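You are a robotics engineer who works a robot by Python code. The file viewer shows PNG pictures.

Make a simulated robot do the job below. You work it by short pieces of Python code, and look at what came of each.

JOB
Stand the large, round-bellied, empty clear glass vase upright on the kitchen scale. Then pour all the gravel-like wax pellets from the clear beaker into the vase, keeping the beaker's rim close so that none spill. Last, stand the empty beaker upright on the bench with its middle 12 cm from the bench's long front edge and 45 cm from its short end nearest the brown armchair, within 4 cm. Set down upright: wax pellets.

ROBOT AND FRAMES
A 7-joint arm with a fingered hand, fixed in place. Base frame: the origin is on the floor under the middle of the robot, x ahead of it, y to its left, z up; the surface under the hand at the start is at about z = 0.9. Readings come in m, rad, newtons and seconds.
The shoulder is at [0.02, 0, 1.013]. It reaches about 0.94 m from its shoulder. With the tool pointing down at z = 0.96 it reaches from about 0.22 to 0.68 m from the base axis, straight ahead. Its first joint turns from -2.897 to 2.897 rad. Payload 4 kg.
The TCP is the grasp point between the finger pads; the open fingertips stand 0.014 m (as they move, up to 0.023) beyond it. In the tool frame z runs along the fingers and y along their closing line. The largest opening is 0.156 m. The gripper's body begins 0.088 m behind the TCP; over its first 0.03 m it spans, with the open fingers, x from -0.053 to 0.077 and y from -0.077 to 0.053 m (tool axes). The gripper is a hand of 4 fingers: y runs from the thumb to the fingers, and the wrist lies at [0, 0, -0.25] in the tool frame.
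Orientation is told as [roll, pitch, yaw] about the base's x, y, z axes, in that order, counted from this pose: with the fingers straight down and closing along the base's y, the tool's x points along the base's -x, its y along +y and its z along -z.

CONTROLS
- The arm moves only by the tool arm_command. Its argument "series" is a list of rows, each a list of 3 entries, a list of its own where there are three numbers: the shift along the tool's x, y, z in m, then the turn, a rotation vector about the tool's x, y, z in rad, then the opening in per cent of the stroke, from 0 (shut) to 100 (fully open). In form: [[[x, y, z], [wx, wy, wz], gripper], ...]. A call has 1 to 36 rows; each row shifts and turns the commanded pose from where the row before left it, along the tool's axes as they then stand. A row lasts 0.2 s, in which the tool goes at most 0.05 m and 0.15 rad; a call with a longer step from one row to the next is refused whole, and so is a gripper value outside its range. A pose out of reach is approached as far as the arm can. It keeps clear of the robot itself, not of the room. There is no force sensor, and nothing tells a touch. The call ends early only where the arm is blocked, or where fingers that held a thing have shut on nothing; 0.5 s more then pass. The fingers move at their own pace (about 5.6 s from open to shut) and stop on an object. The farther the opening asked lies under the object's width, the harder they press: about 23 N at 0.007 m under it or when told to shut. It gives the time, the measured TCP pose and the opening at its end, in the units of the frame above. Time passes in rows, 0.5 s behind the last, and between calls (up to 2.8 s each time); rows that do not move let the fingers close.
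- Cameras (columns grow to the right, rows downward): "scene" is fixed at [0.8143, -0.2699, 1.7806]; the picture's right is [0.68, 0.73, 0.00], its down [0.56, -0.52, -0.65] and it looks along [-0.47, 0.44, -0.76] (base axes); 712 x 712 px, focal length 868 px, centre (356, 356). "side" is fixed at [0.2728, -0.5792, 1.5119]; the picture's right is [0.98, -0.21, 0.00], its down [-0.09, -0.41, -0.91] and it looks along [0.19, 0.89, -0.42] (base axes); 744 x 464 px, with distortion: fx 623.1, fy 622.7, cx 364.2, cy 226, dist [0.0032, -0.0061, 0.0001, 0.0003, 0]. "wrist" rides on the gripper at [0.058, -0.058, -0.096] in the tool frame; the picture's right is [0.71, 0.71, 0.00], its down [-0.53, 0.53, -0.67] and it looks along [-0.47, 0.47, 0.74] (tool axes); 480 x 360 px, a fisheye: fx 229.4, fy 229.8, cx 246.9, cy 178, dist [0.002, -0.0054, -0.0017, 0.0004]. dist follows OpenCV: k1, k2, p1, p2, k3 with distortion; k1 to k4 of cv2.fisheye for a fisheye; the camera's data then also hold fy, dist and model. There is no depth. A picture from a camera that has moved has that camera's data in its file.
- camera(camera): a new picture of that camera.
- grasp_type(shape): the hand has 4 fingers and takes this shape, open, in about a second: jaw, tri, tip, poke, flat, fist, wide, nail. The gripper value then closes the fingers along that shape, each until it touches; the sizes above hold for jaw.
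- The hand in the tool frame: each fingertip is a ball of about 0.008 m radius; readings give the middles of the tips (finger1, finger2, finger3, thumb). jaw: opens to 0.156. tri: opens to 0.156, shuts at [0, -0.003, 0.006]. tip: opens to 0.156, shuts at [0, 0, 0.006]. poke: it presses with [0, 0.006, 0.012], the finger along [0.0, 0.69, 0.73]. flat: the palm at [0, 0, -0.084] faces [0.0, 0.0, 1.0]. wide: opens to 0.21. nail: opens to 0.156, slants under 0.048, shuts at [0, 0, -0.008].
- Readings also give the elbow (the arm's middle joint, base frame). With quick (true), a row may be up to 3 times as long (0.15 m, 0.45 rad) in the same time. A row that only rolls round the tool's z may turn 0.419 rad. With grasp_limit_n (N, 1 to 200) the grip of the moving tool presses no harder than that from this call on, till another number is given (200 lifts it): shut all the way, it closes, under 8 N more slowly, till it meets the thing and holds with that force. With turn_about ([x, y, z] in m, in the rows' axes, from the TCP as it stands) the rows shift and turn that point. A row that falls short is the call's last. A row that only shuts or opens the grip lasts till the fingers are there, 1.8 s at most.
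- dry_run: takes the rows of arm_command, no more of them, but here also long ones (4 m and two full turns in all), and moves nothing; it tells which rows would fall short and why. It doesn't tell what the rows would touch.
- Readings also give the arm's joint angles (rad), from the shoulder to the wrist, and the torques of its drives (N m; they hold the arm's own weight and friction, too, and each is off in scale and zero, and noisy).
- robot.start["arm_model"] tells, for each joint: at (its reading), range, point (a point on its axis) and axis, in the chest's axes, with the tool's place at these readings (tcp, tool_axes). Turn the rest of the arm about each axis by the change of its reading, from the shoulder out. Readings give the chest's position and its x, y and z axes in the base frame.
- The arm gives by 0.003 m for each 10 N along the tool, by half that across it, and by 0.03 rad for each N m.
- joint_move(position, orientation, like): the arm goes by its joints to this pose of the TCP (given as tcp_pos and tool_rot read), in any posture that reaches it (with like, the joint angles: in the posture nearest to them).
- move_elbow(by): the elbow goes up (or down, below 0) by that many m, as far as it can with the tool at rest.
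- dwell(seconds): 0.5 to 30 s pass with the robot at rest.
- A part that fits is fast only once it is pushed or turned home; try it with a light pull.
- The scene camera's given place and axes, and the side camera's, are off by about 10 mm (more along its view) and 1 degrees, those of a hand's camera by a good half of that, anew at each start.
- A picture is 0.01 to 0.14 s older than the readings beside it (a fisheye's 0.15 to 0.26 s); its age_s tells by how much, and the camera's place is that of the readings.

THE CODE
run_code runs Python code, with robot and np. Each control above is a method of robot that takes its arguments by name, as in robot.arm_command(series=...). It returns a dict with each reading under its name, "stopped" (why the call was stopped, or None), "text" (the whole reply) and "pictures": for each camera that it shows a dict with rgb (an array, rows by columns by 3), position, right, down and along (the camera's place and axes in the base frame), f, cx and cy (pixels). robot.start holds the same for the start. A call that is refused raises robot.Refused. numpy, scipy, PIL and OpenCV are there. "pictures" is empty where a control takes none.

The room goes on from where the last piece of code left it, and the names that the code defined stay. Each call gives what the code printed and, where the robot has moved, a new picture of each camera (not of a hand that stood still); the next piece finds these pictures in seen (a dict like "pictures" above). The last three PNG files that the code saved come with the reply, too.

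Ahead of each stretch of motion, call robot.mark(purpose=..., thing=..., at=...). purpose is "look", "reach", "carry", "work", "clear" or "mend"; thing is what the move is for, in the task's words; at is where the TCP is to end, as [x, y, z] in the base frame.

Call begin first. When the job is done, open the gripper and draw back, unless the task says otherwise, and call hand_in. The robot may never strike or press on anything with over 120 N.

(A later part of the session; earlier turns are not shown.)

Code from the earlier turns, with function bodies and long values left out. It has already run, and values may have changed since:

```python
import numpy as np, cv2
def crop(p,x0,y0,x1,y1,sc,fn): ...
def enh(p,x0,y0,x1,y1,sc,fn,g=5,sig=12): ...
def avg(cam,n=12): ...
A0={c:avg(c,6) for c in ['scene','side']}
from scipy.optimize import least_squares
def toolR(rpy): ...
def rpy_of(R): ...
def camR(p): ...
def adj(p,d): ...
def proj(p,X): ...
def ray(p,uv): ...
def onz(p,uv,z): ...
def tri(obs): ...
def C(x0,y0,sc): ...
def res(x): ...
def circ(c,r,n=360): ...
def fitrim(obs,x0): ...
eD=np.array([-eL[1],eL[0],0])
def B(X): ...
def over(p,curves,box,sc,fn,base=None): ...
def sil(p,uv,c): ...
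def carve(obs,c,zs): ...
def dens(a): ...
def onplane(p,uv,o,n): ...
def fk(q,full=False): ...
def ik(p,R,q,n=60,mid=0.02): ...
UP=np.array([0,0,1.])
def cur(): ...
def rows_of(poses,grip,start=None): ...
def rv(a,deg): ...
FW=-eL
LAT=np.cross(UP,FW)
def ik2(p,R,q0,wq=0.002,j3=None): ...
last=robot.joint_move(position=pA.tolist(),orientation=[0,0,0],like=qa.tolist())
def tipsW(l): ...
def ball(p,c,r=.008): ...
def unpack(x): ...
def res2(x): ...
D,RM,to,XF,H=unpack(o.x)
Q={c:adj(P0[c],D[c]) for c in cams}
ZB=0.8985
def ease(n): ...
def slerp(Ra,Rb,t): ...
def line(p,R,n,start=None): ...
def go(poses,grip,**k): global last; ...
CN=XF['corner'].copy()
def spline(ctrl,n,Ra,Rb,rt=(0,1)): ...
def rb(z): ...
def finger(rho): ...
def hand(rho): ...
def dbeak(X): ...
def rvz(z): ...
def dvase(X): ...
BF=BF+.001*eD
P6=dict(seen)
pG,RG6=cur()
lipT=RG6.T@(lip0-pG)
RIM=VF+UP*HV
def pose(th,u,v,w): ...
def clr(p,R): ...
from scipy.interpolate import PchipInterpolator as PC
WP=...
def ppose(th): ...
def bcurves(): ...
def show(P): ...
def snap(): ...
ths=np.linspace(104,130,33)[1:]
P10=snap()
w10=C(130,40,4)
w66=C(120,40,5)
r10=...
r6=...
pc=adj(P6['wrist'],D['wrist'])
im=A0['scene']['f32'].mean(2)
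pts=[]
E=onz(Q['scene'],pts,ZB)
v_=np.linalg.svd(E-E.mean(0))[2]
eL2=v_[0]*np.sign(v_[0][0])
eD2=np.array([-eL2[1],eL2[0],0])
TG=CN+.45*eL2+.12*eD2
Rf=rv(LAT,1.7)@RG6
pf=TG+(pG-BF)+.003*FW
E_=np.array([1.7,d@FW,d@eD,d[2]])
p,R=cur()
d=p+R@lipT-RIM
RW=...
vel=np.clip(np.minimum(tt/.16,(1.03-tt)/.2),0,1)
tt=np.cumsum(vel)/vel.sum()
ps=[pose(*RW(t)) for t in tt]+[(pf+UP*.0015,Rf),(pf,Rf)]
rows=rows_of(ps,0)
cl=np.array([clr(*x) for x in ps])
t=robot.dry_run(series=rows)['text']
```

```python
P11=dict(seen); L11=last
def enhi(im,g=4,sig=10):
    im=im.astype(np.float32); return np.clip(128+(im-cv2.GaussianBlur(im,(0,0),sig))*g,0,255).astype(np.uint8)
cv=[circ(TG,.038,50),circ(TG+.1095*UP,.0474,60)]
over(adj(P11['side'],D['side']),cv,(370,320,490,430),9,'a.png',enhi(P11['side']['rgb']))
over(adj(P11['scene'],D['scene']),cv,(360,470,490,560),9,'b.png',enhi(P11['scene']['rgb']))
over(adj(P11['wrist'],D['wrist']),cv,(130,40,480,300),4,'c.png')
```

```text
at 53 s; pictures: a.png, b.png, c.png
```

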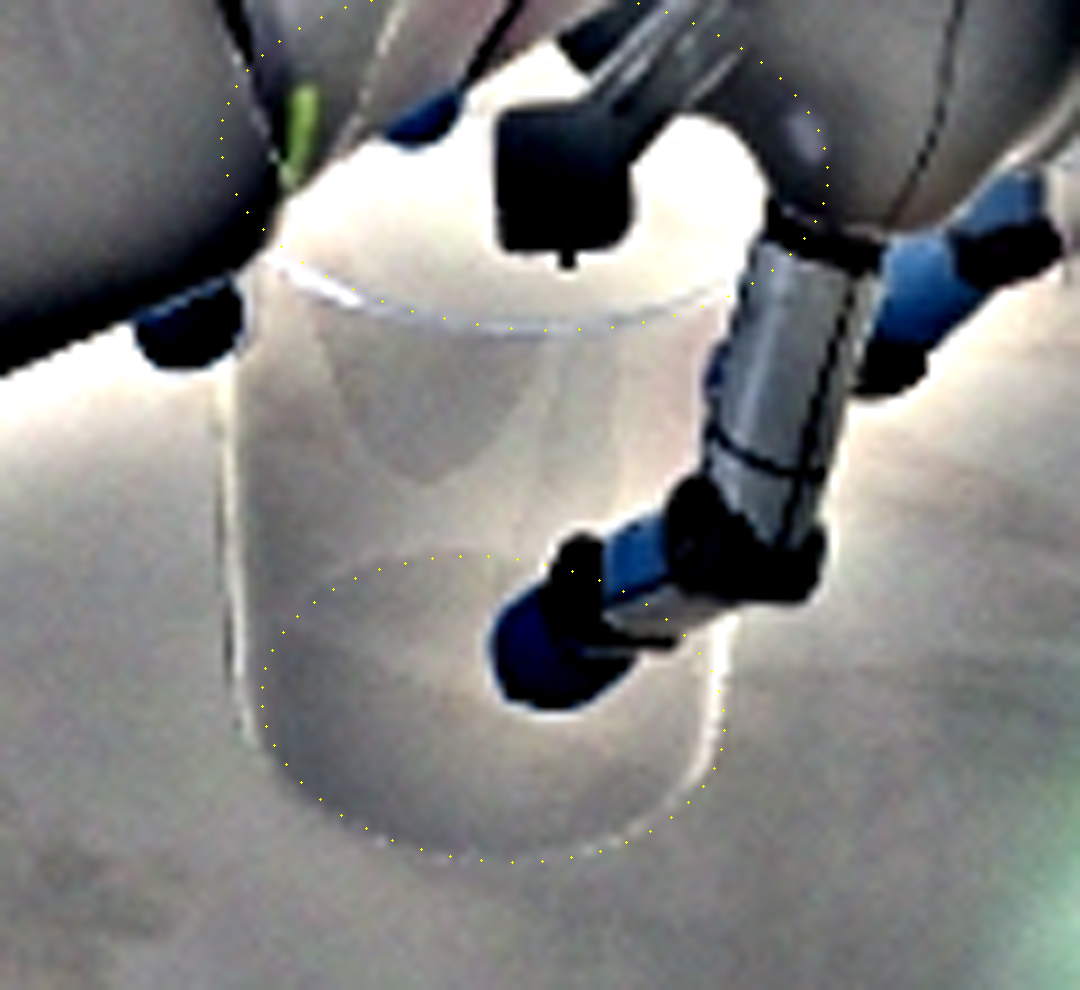

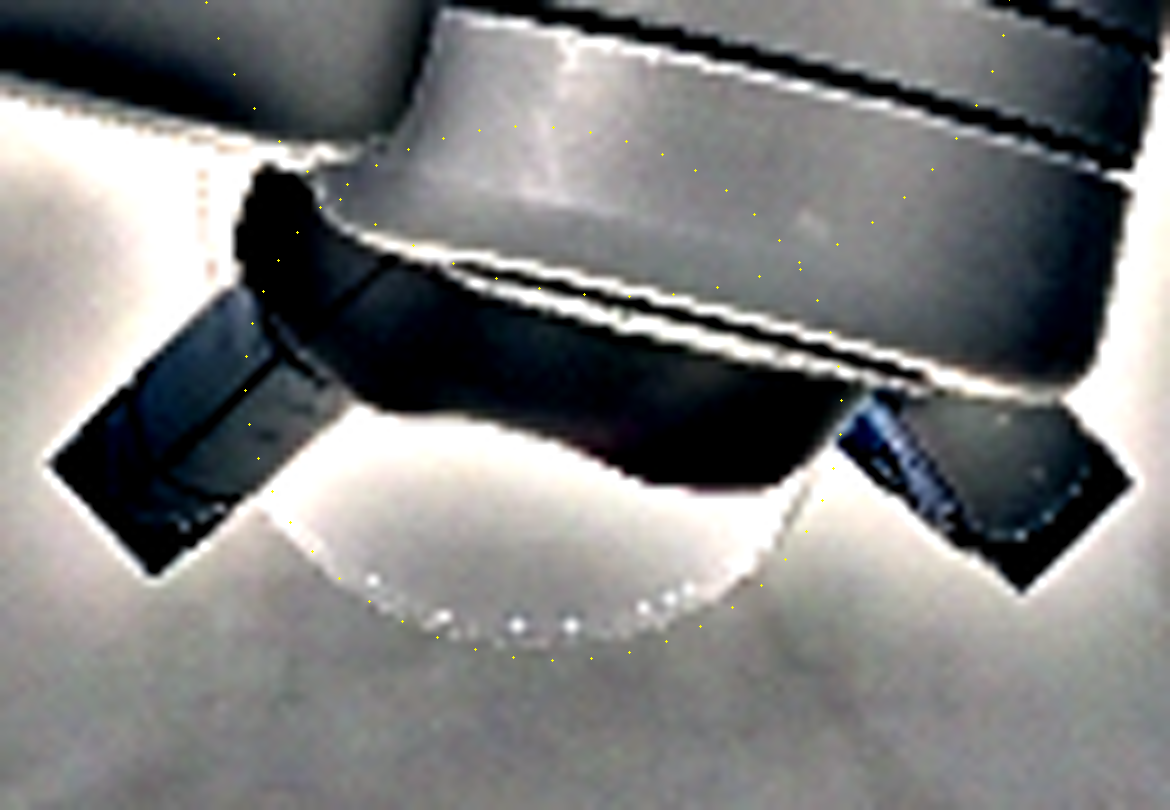

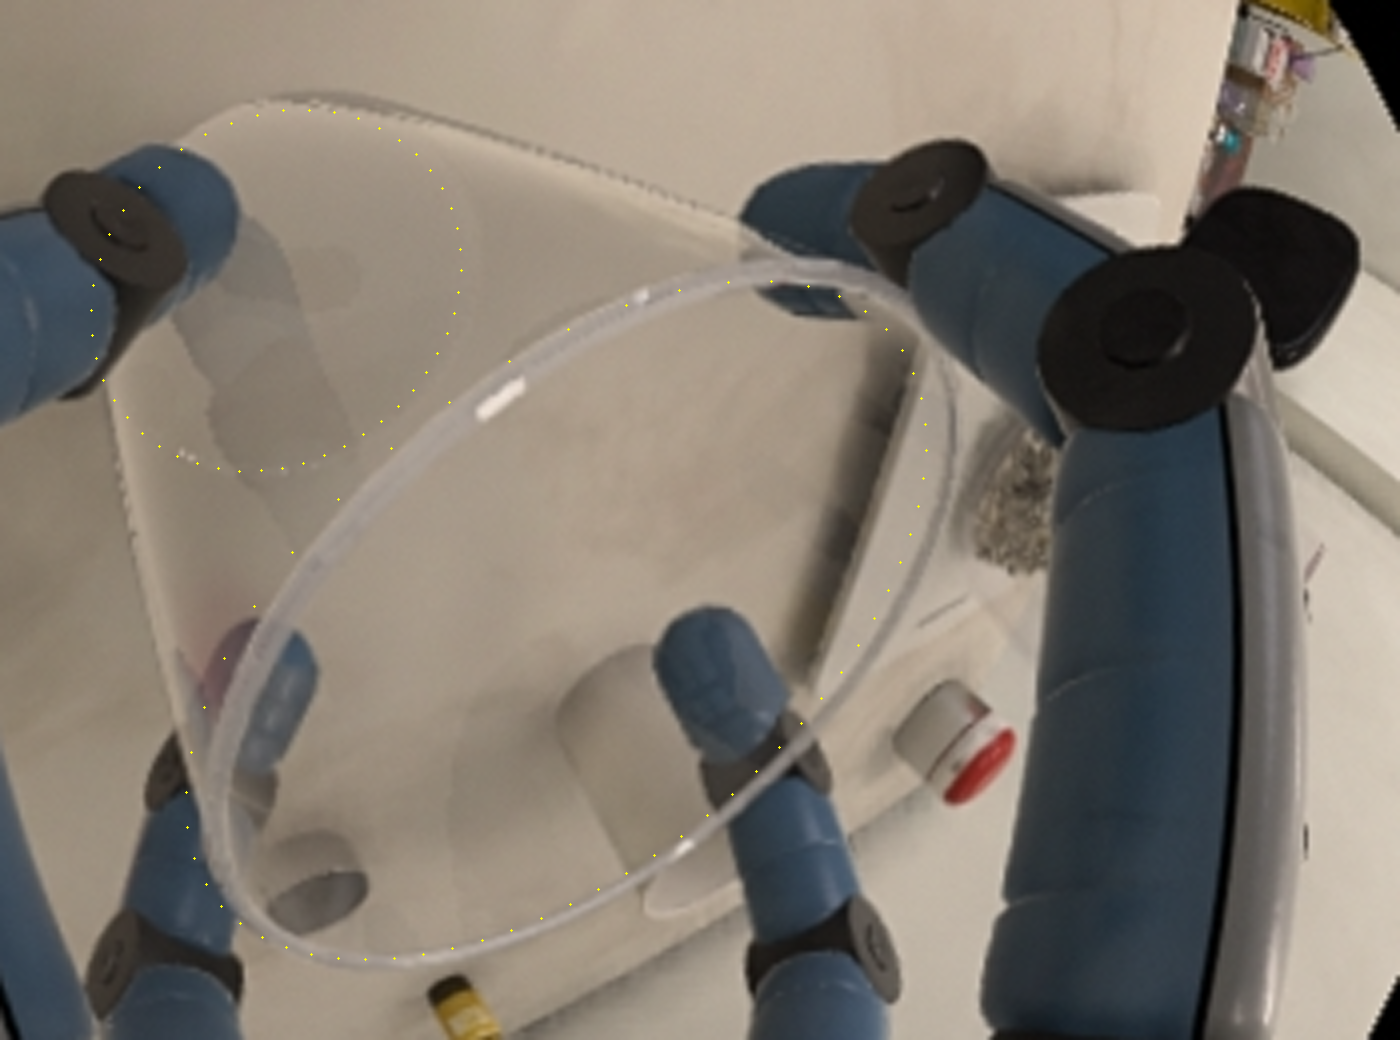

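```python
p,R=cur(); p1=p-UP*.0007
end=p+.125*UP-.02*FW-.05*eD
ps=spline([p1,p+.085*UP-.015*FW,end],8,R,rv(LAT,10)@R,rt=(.4,1))
for a_,Ra in ps:
    Hh,r=hand(.073); print((dbeak(Hh@Ra.T+a_-TG-.002*FW)-r).min().round(3),end=' ')
t=robot.dry_run(series=rows_of(ps,100))['text']; print(t)
if t.startswith('every'):
    robot.mark(purpose='clear',thing='empty beaker',at=end.tolist())
    go([(p1,R),(p1,R)]+ps,[0,84]+[100]*8)
```

```text
0.009 0.011 0.012 0.011 0.026 0.045 0.057 0.062 every row is in reach
fingertips at the last pose, as now bent (base frame): [[0.452, 0.062, 1.104], [0.503, 0.111, 1.103], [0.554, 0.064, 1.081], [0.501, 0.01, 1.081]]
None
time: 56.3
tcp_pos: [0.5036, 0.0625, 1.0966]
tool_rot: [0.222, 0.218, 0.021]
gripper_width: 0.1562
shape: jaw
fingertips: [[0.0859, -0.0001, 0.0065], [0.0001, 0.0863, 0.0067], [-0.0861, -0.0002, 0.007], [-0.0001, -0.0862, 0.0064]]
joint angles: [0.674, 0.826, 1.435, 1.1, 2.609, -1.883, 2.114]
joint torques: [0.67, -15.57, 6.11, -4.28, 0.2, -0.18, 0.01]
elbow: [0.2331, -0.1207, 1.2319]
joints allow a turn about the tool's z of: [1.047, -5.236]
at 56 s; pictures: scene, wrist, side
```

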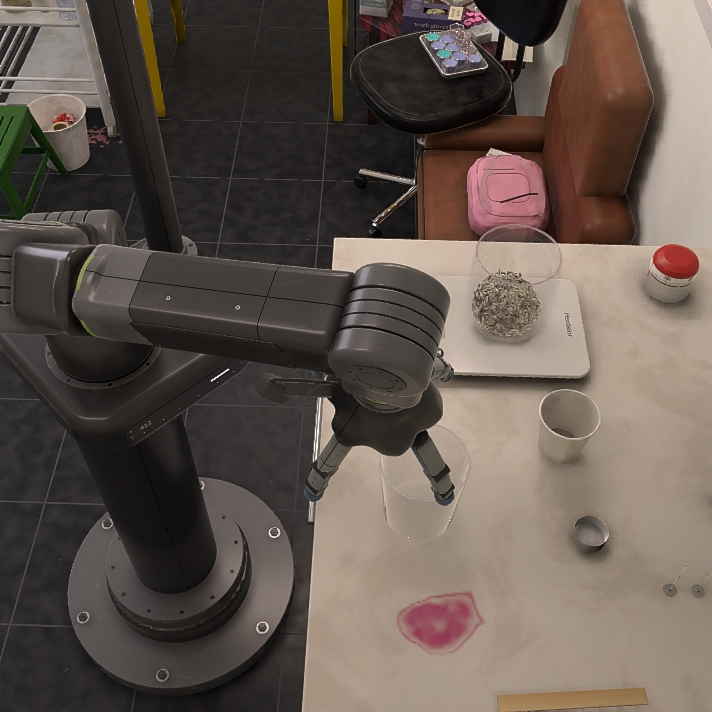

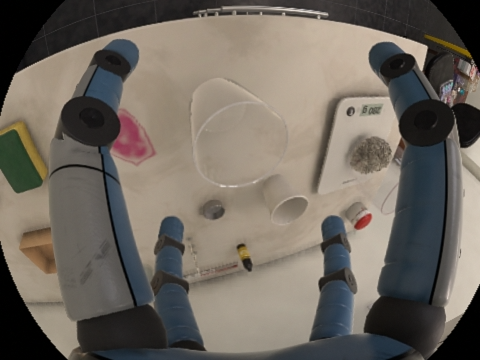

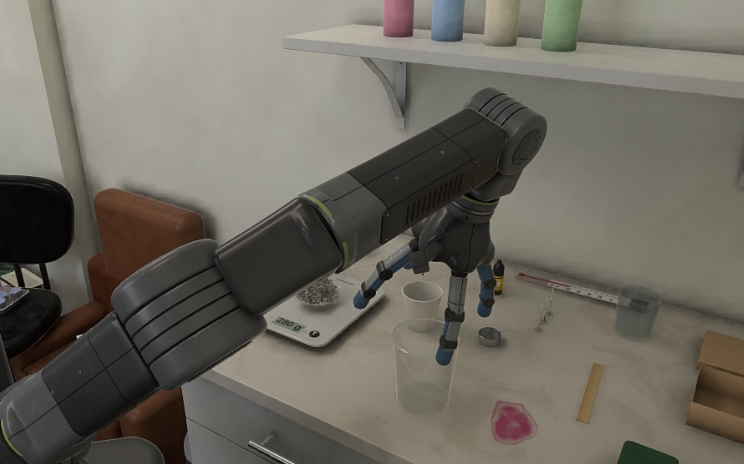

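```python
P12=dict(seen)
X=onz(adj(P12['wrist'],D['wrist']),[(194,152),(228,186),(288,135),(250,101),(270,171),(208,119)],ZB+.1095)
o=least_squares(lambda c:np.linalg.norm(X[:,:2]-c,axis=1)-.0474,TG[:2]); c=np.r_[o.x,ZB]
print('from short end',(c-CN)@eL2,'from front edge',(c-CN)@eD2,o.fun)
over(adj(P12['side'],D['side']),cv,(260,260,520,430),5,'a.png')
crop(P12['wrist'],150,30,420,250,5,'b.png')
crop(P10['scene'],310,200,712,520,3,'c.png')
```

```text
from short end 0.44815087763787576 from front edge 0.11868076812398502 [0.     0.001  0.0004 0.0007 0.0002 0.0005]
at 56 s; pictures: a.png, b.png, c.png
```

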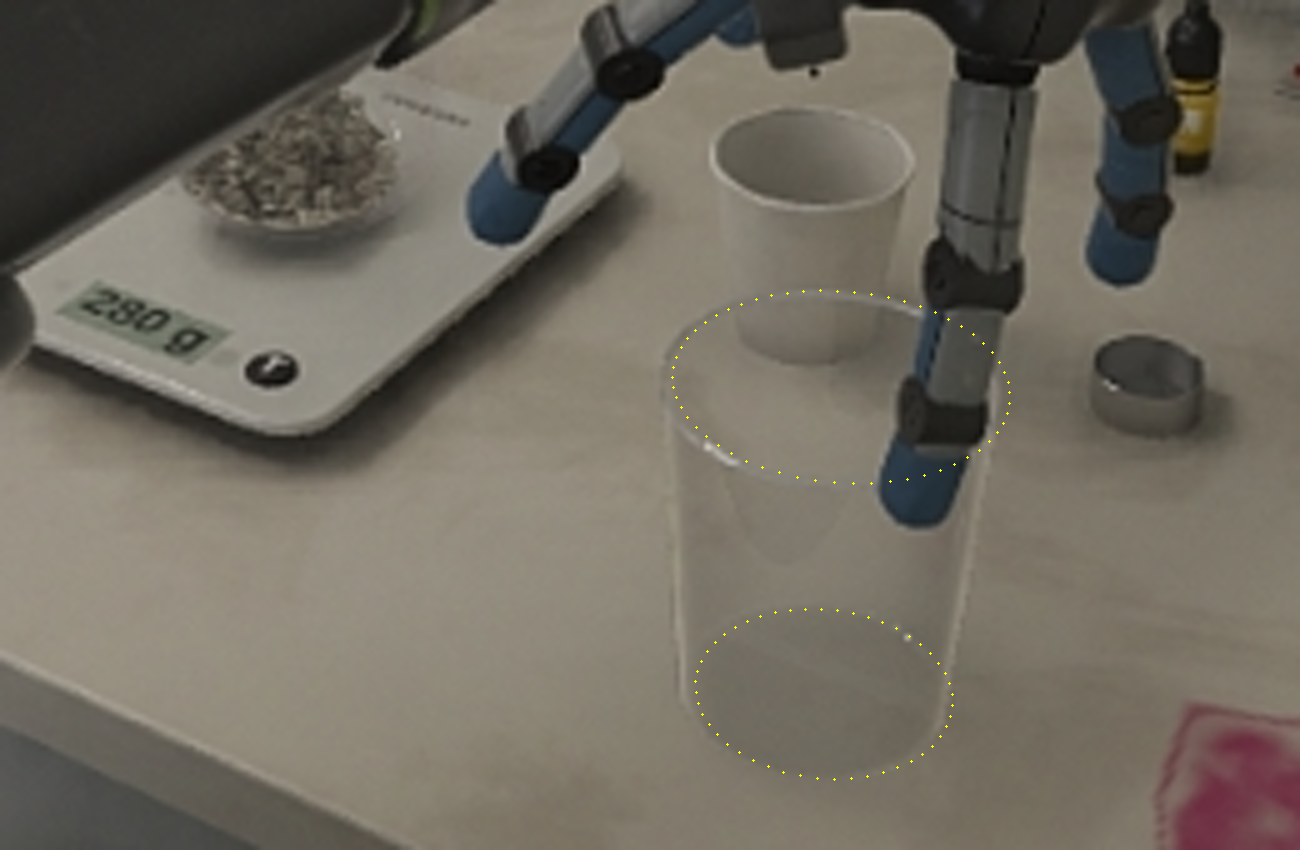

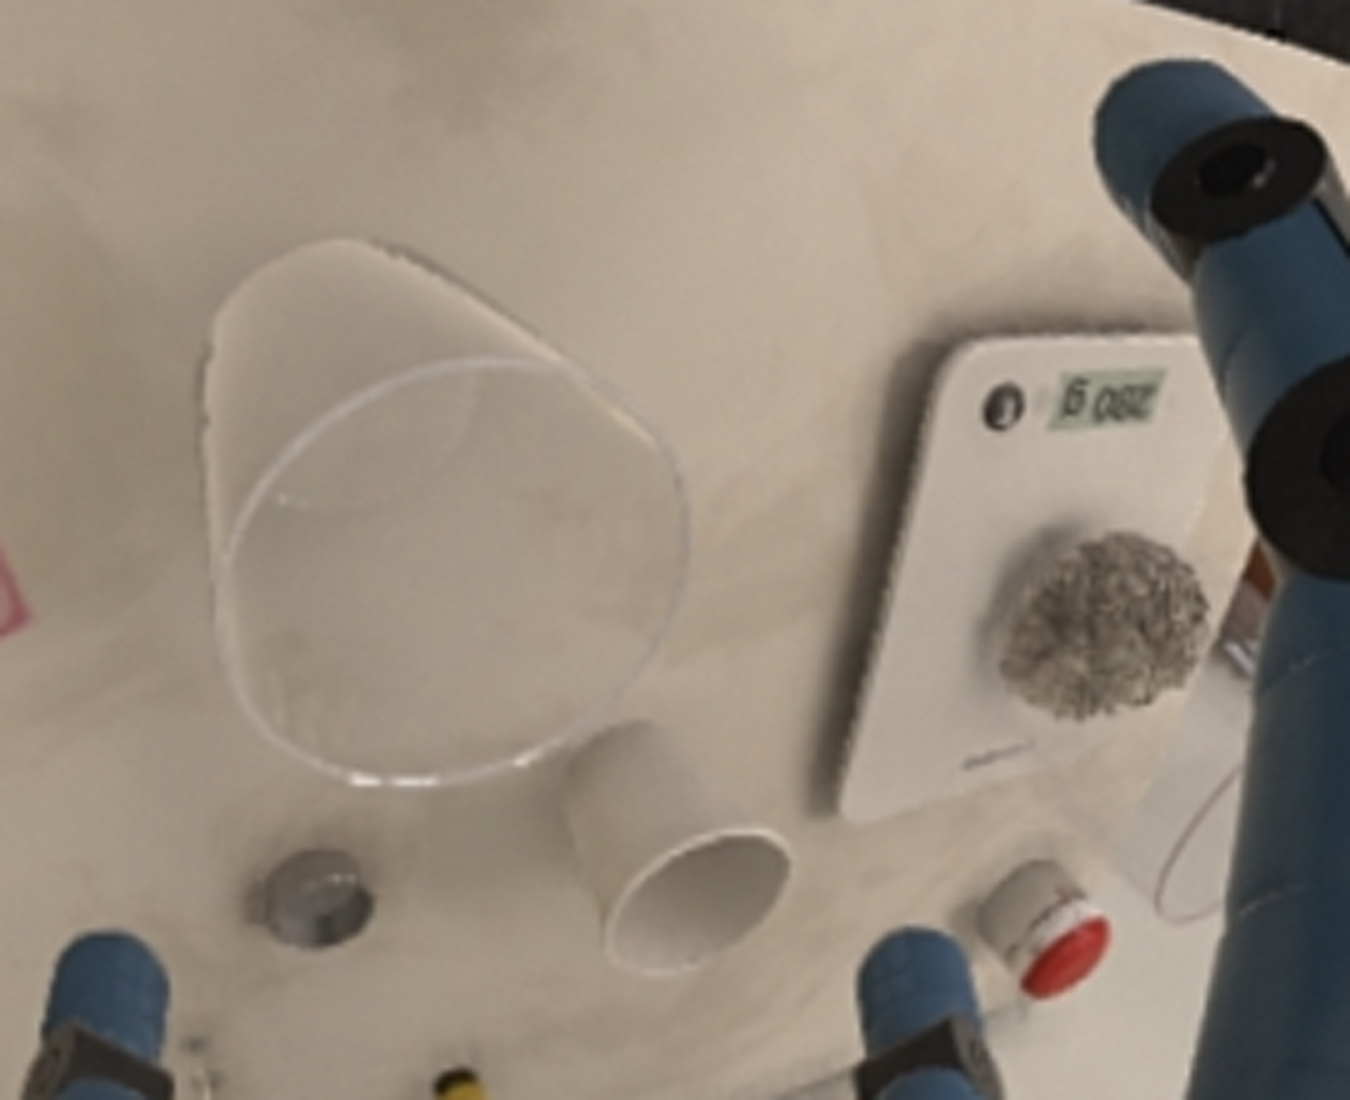

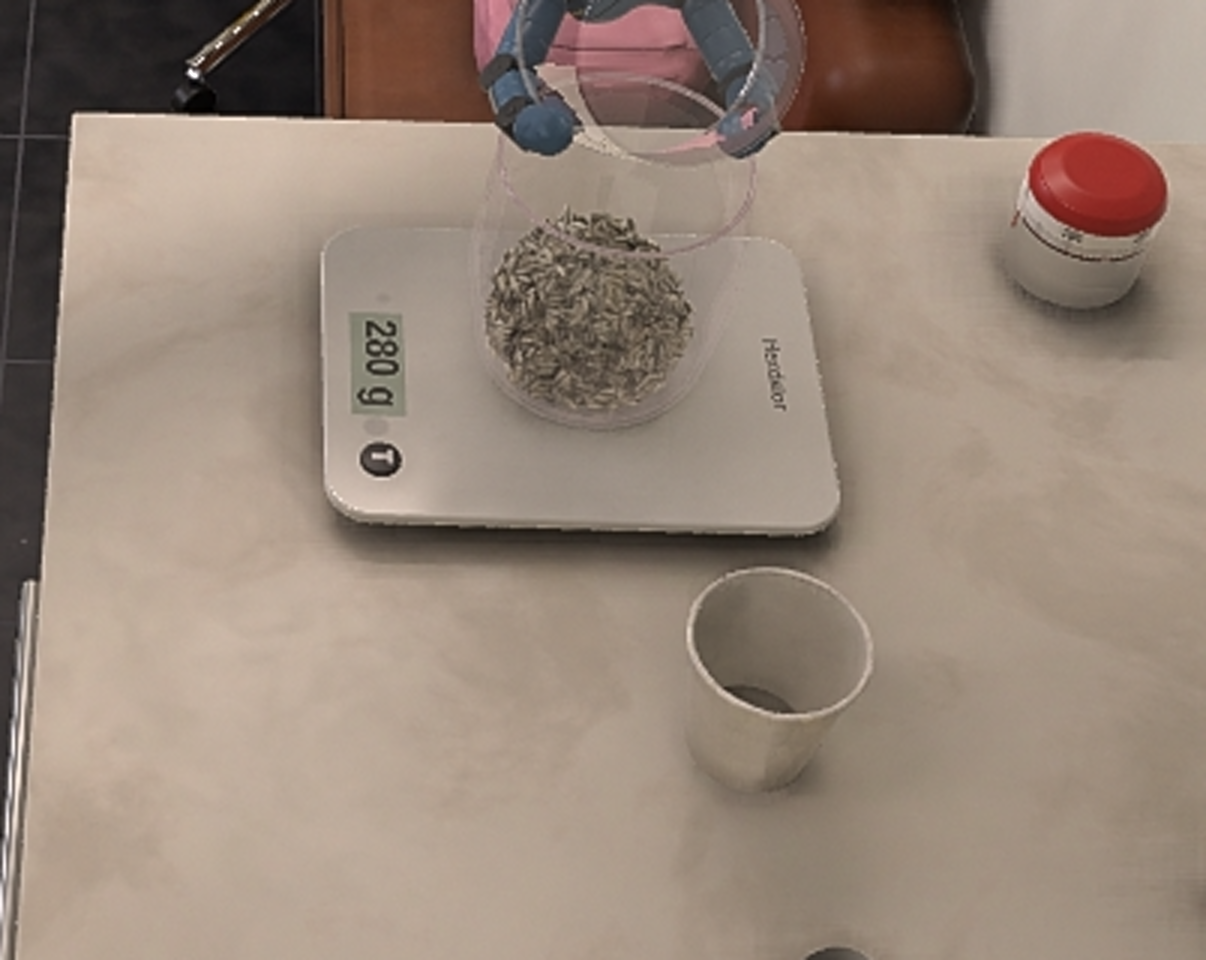

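Request:
hand_in()

```text
Handed in.
```

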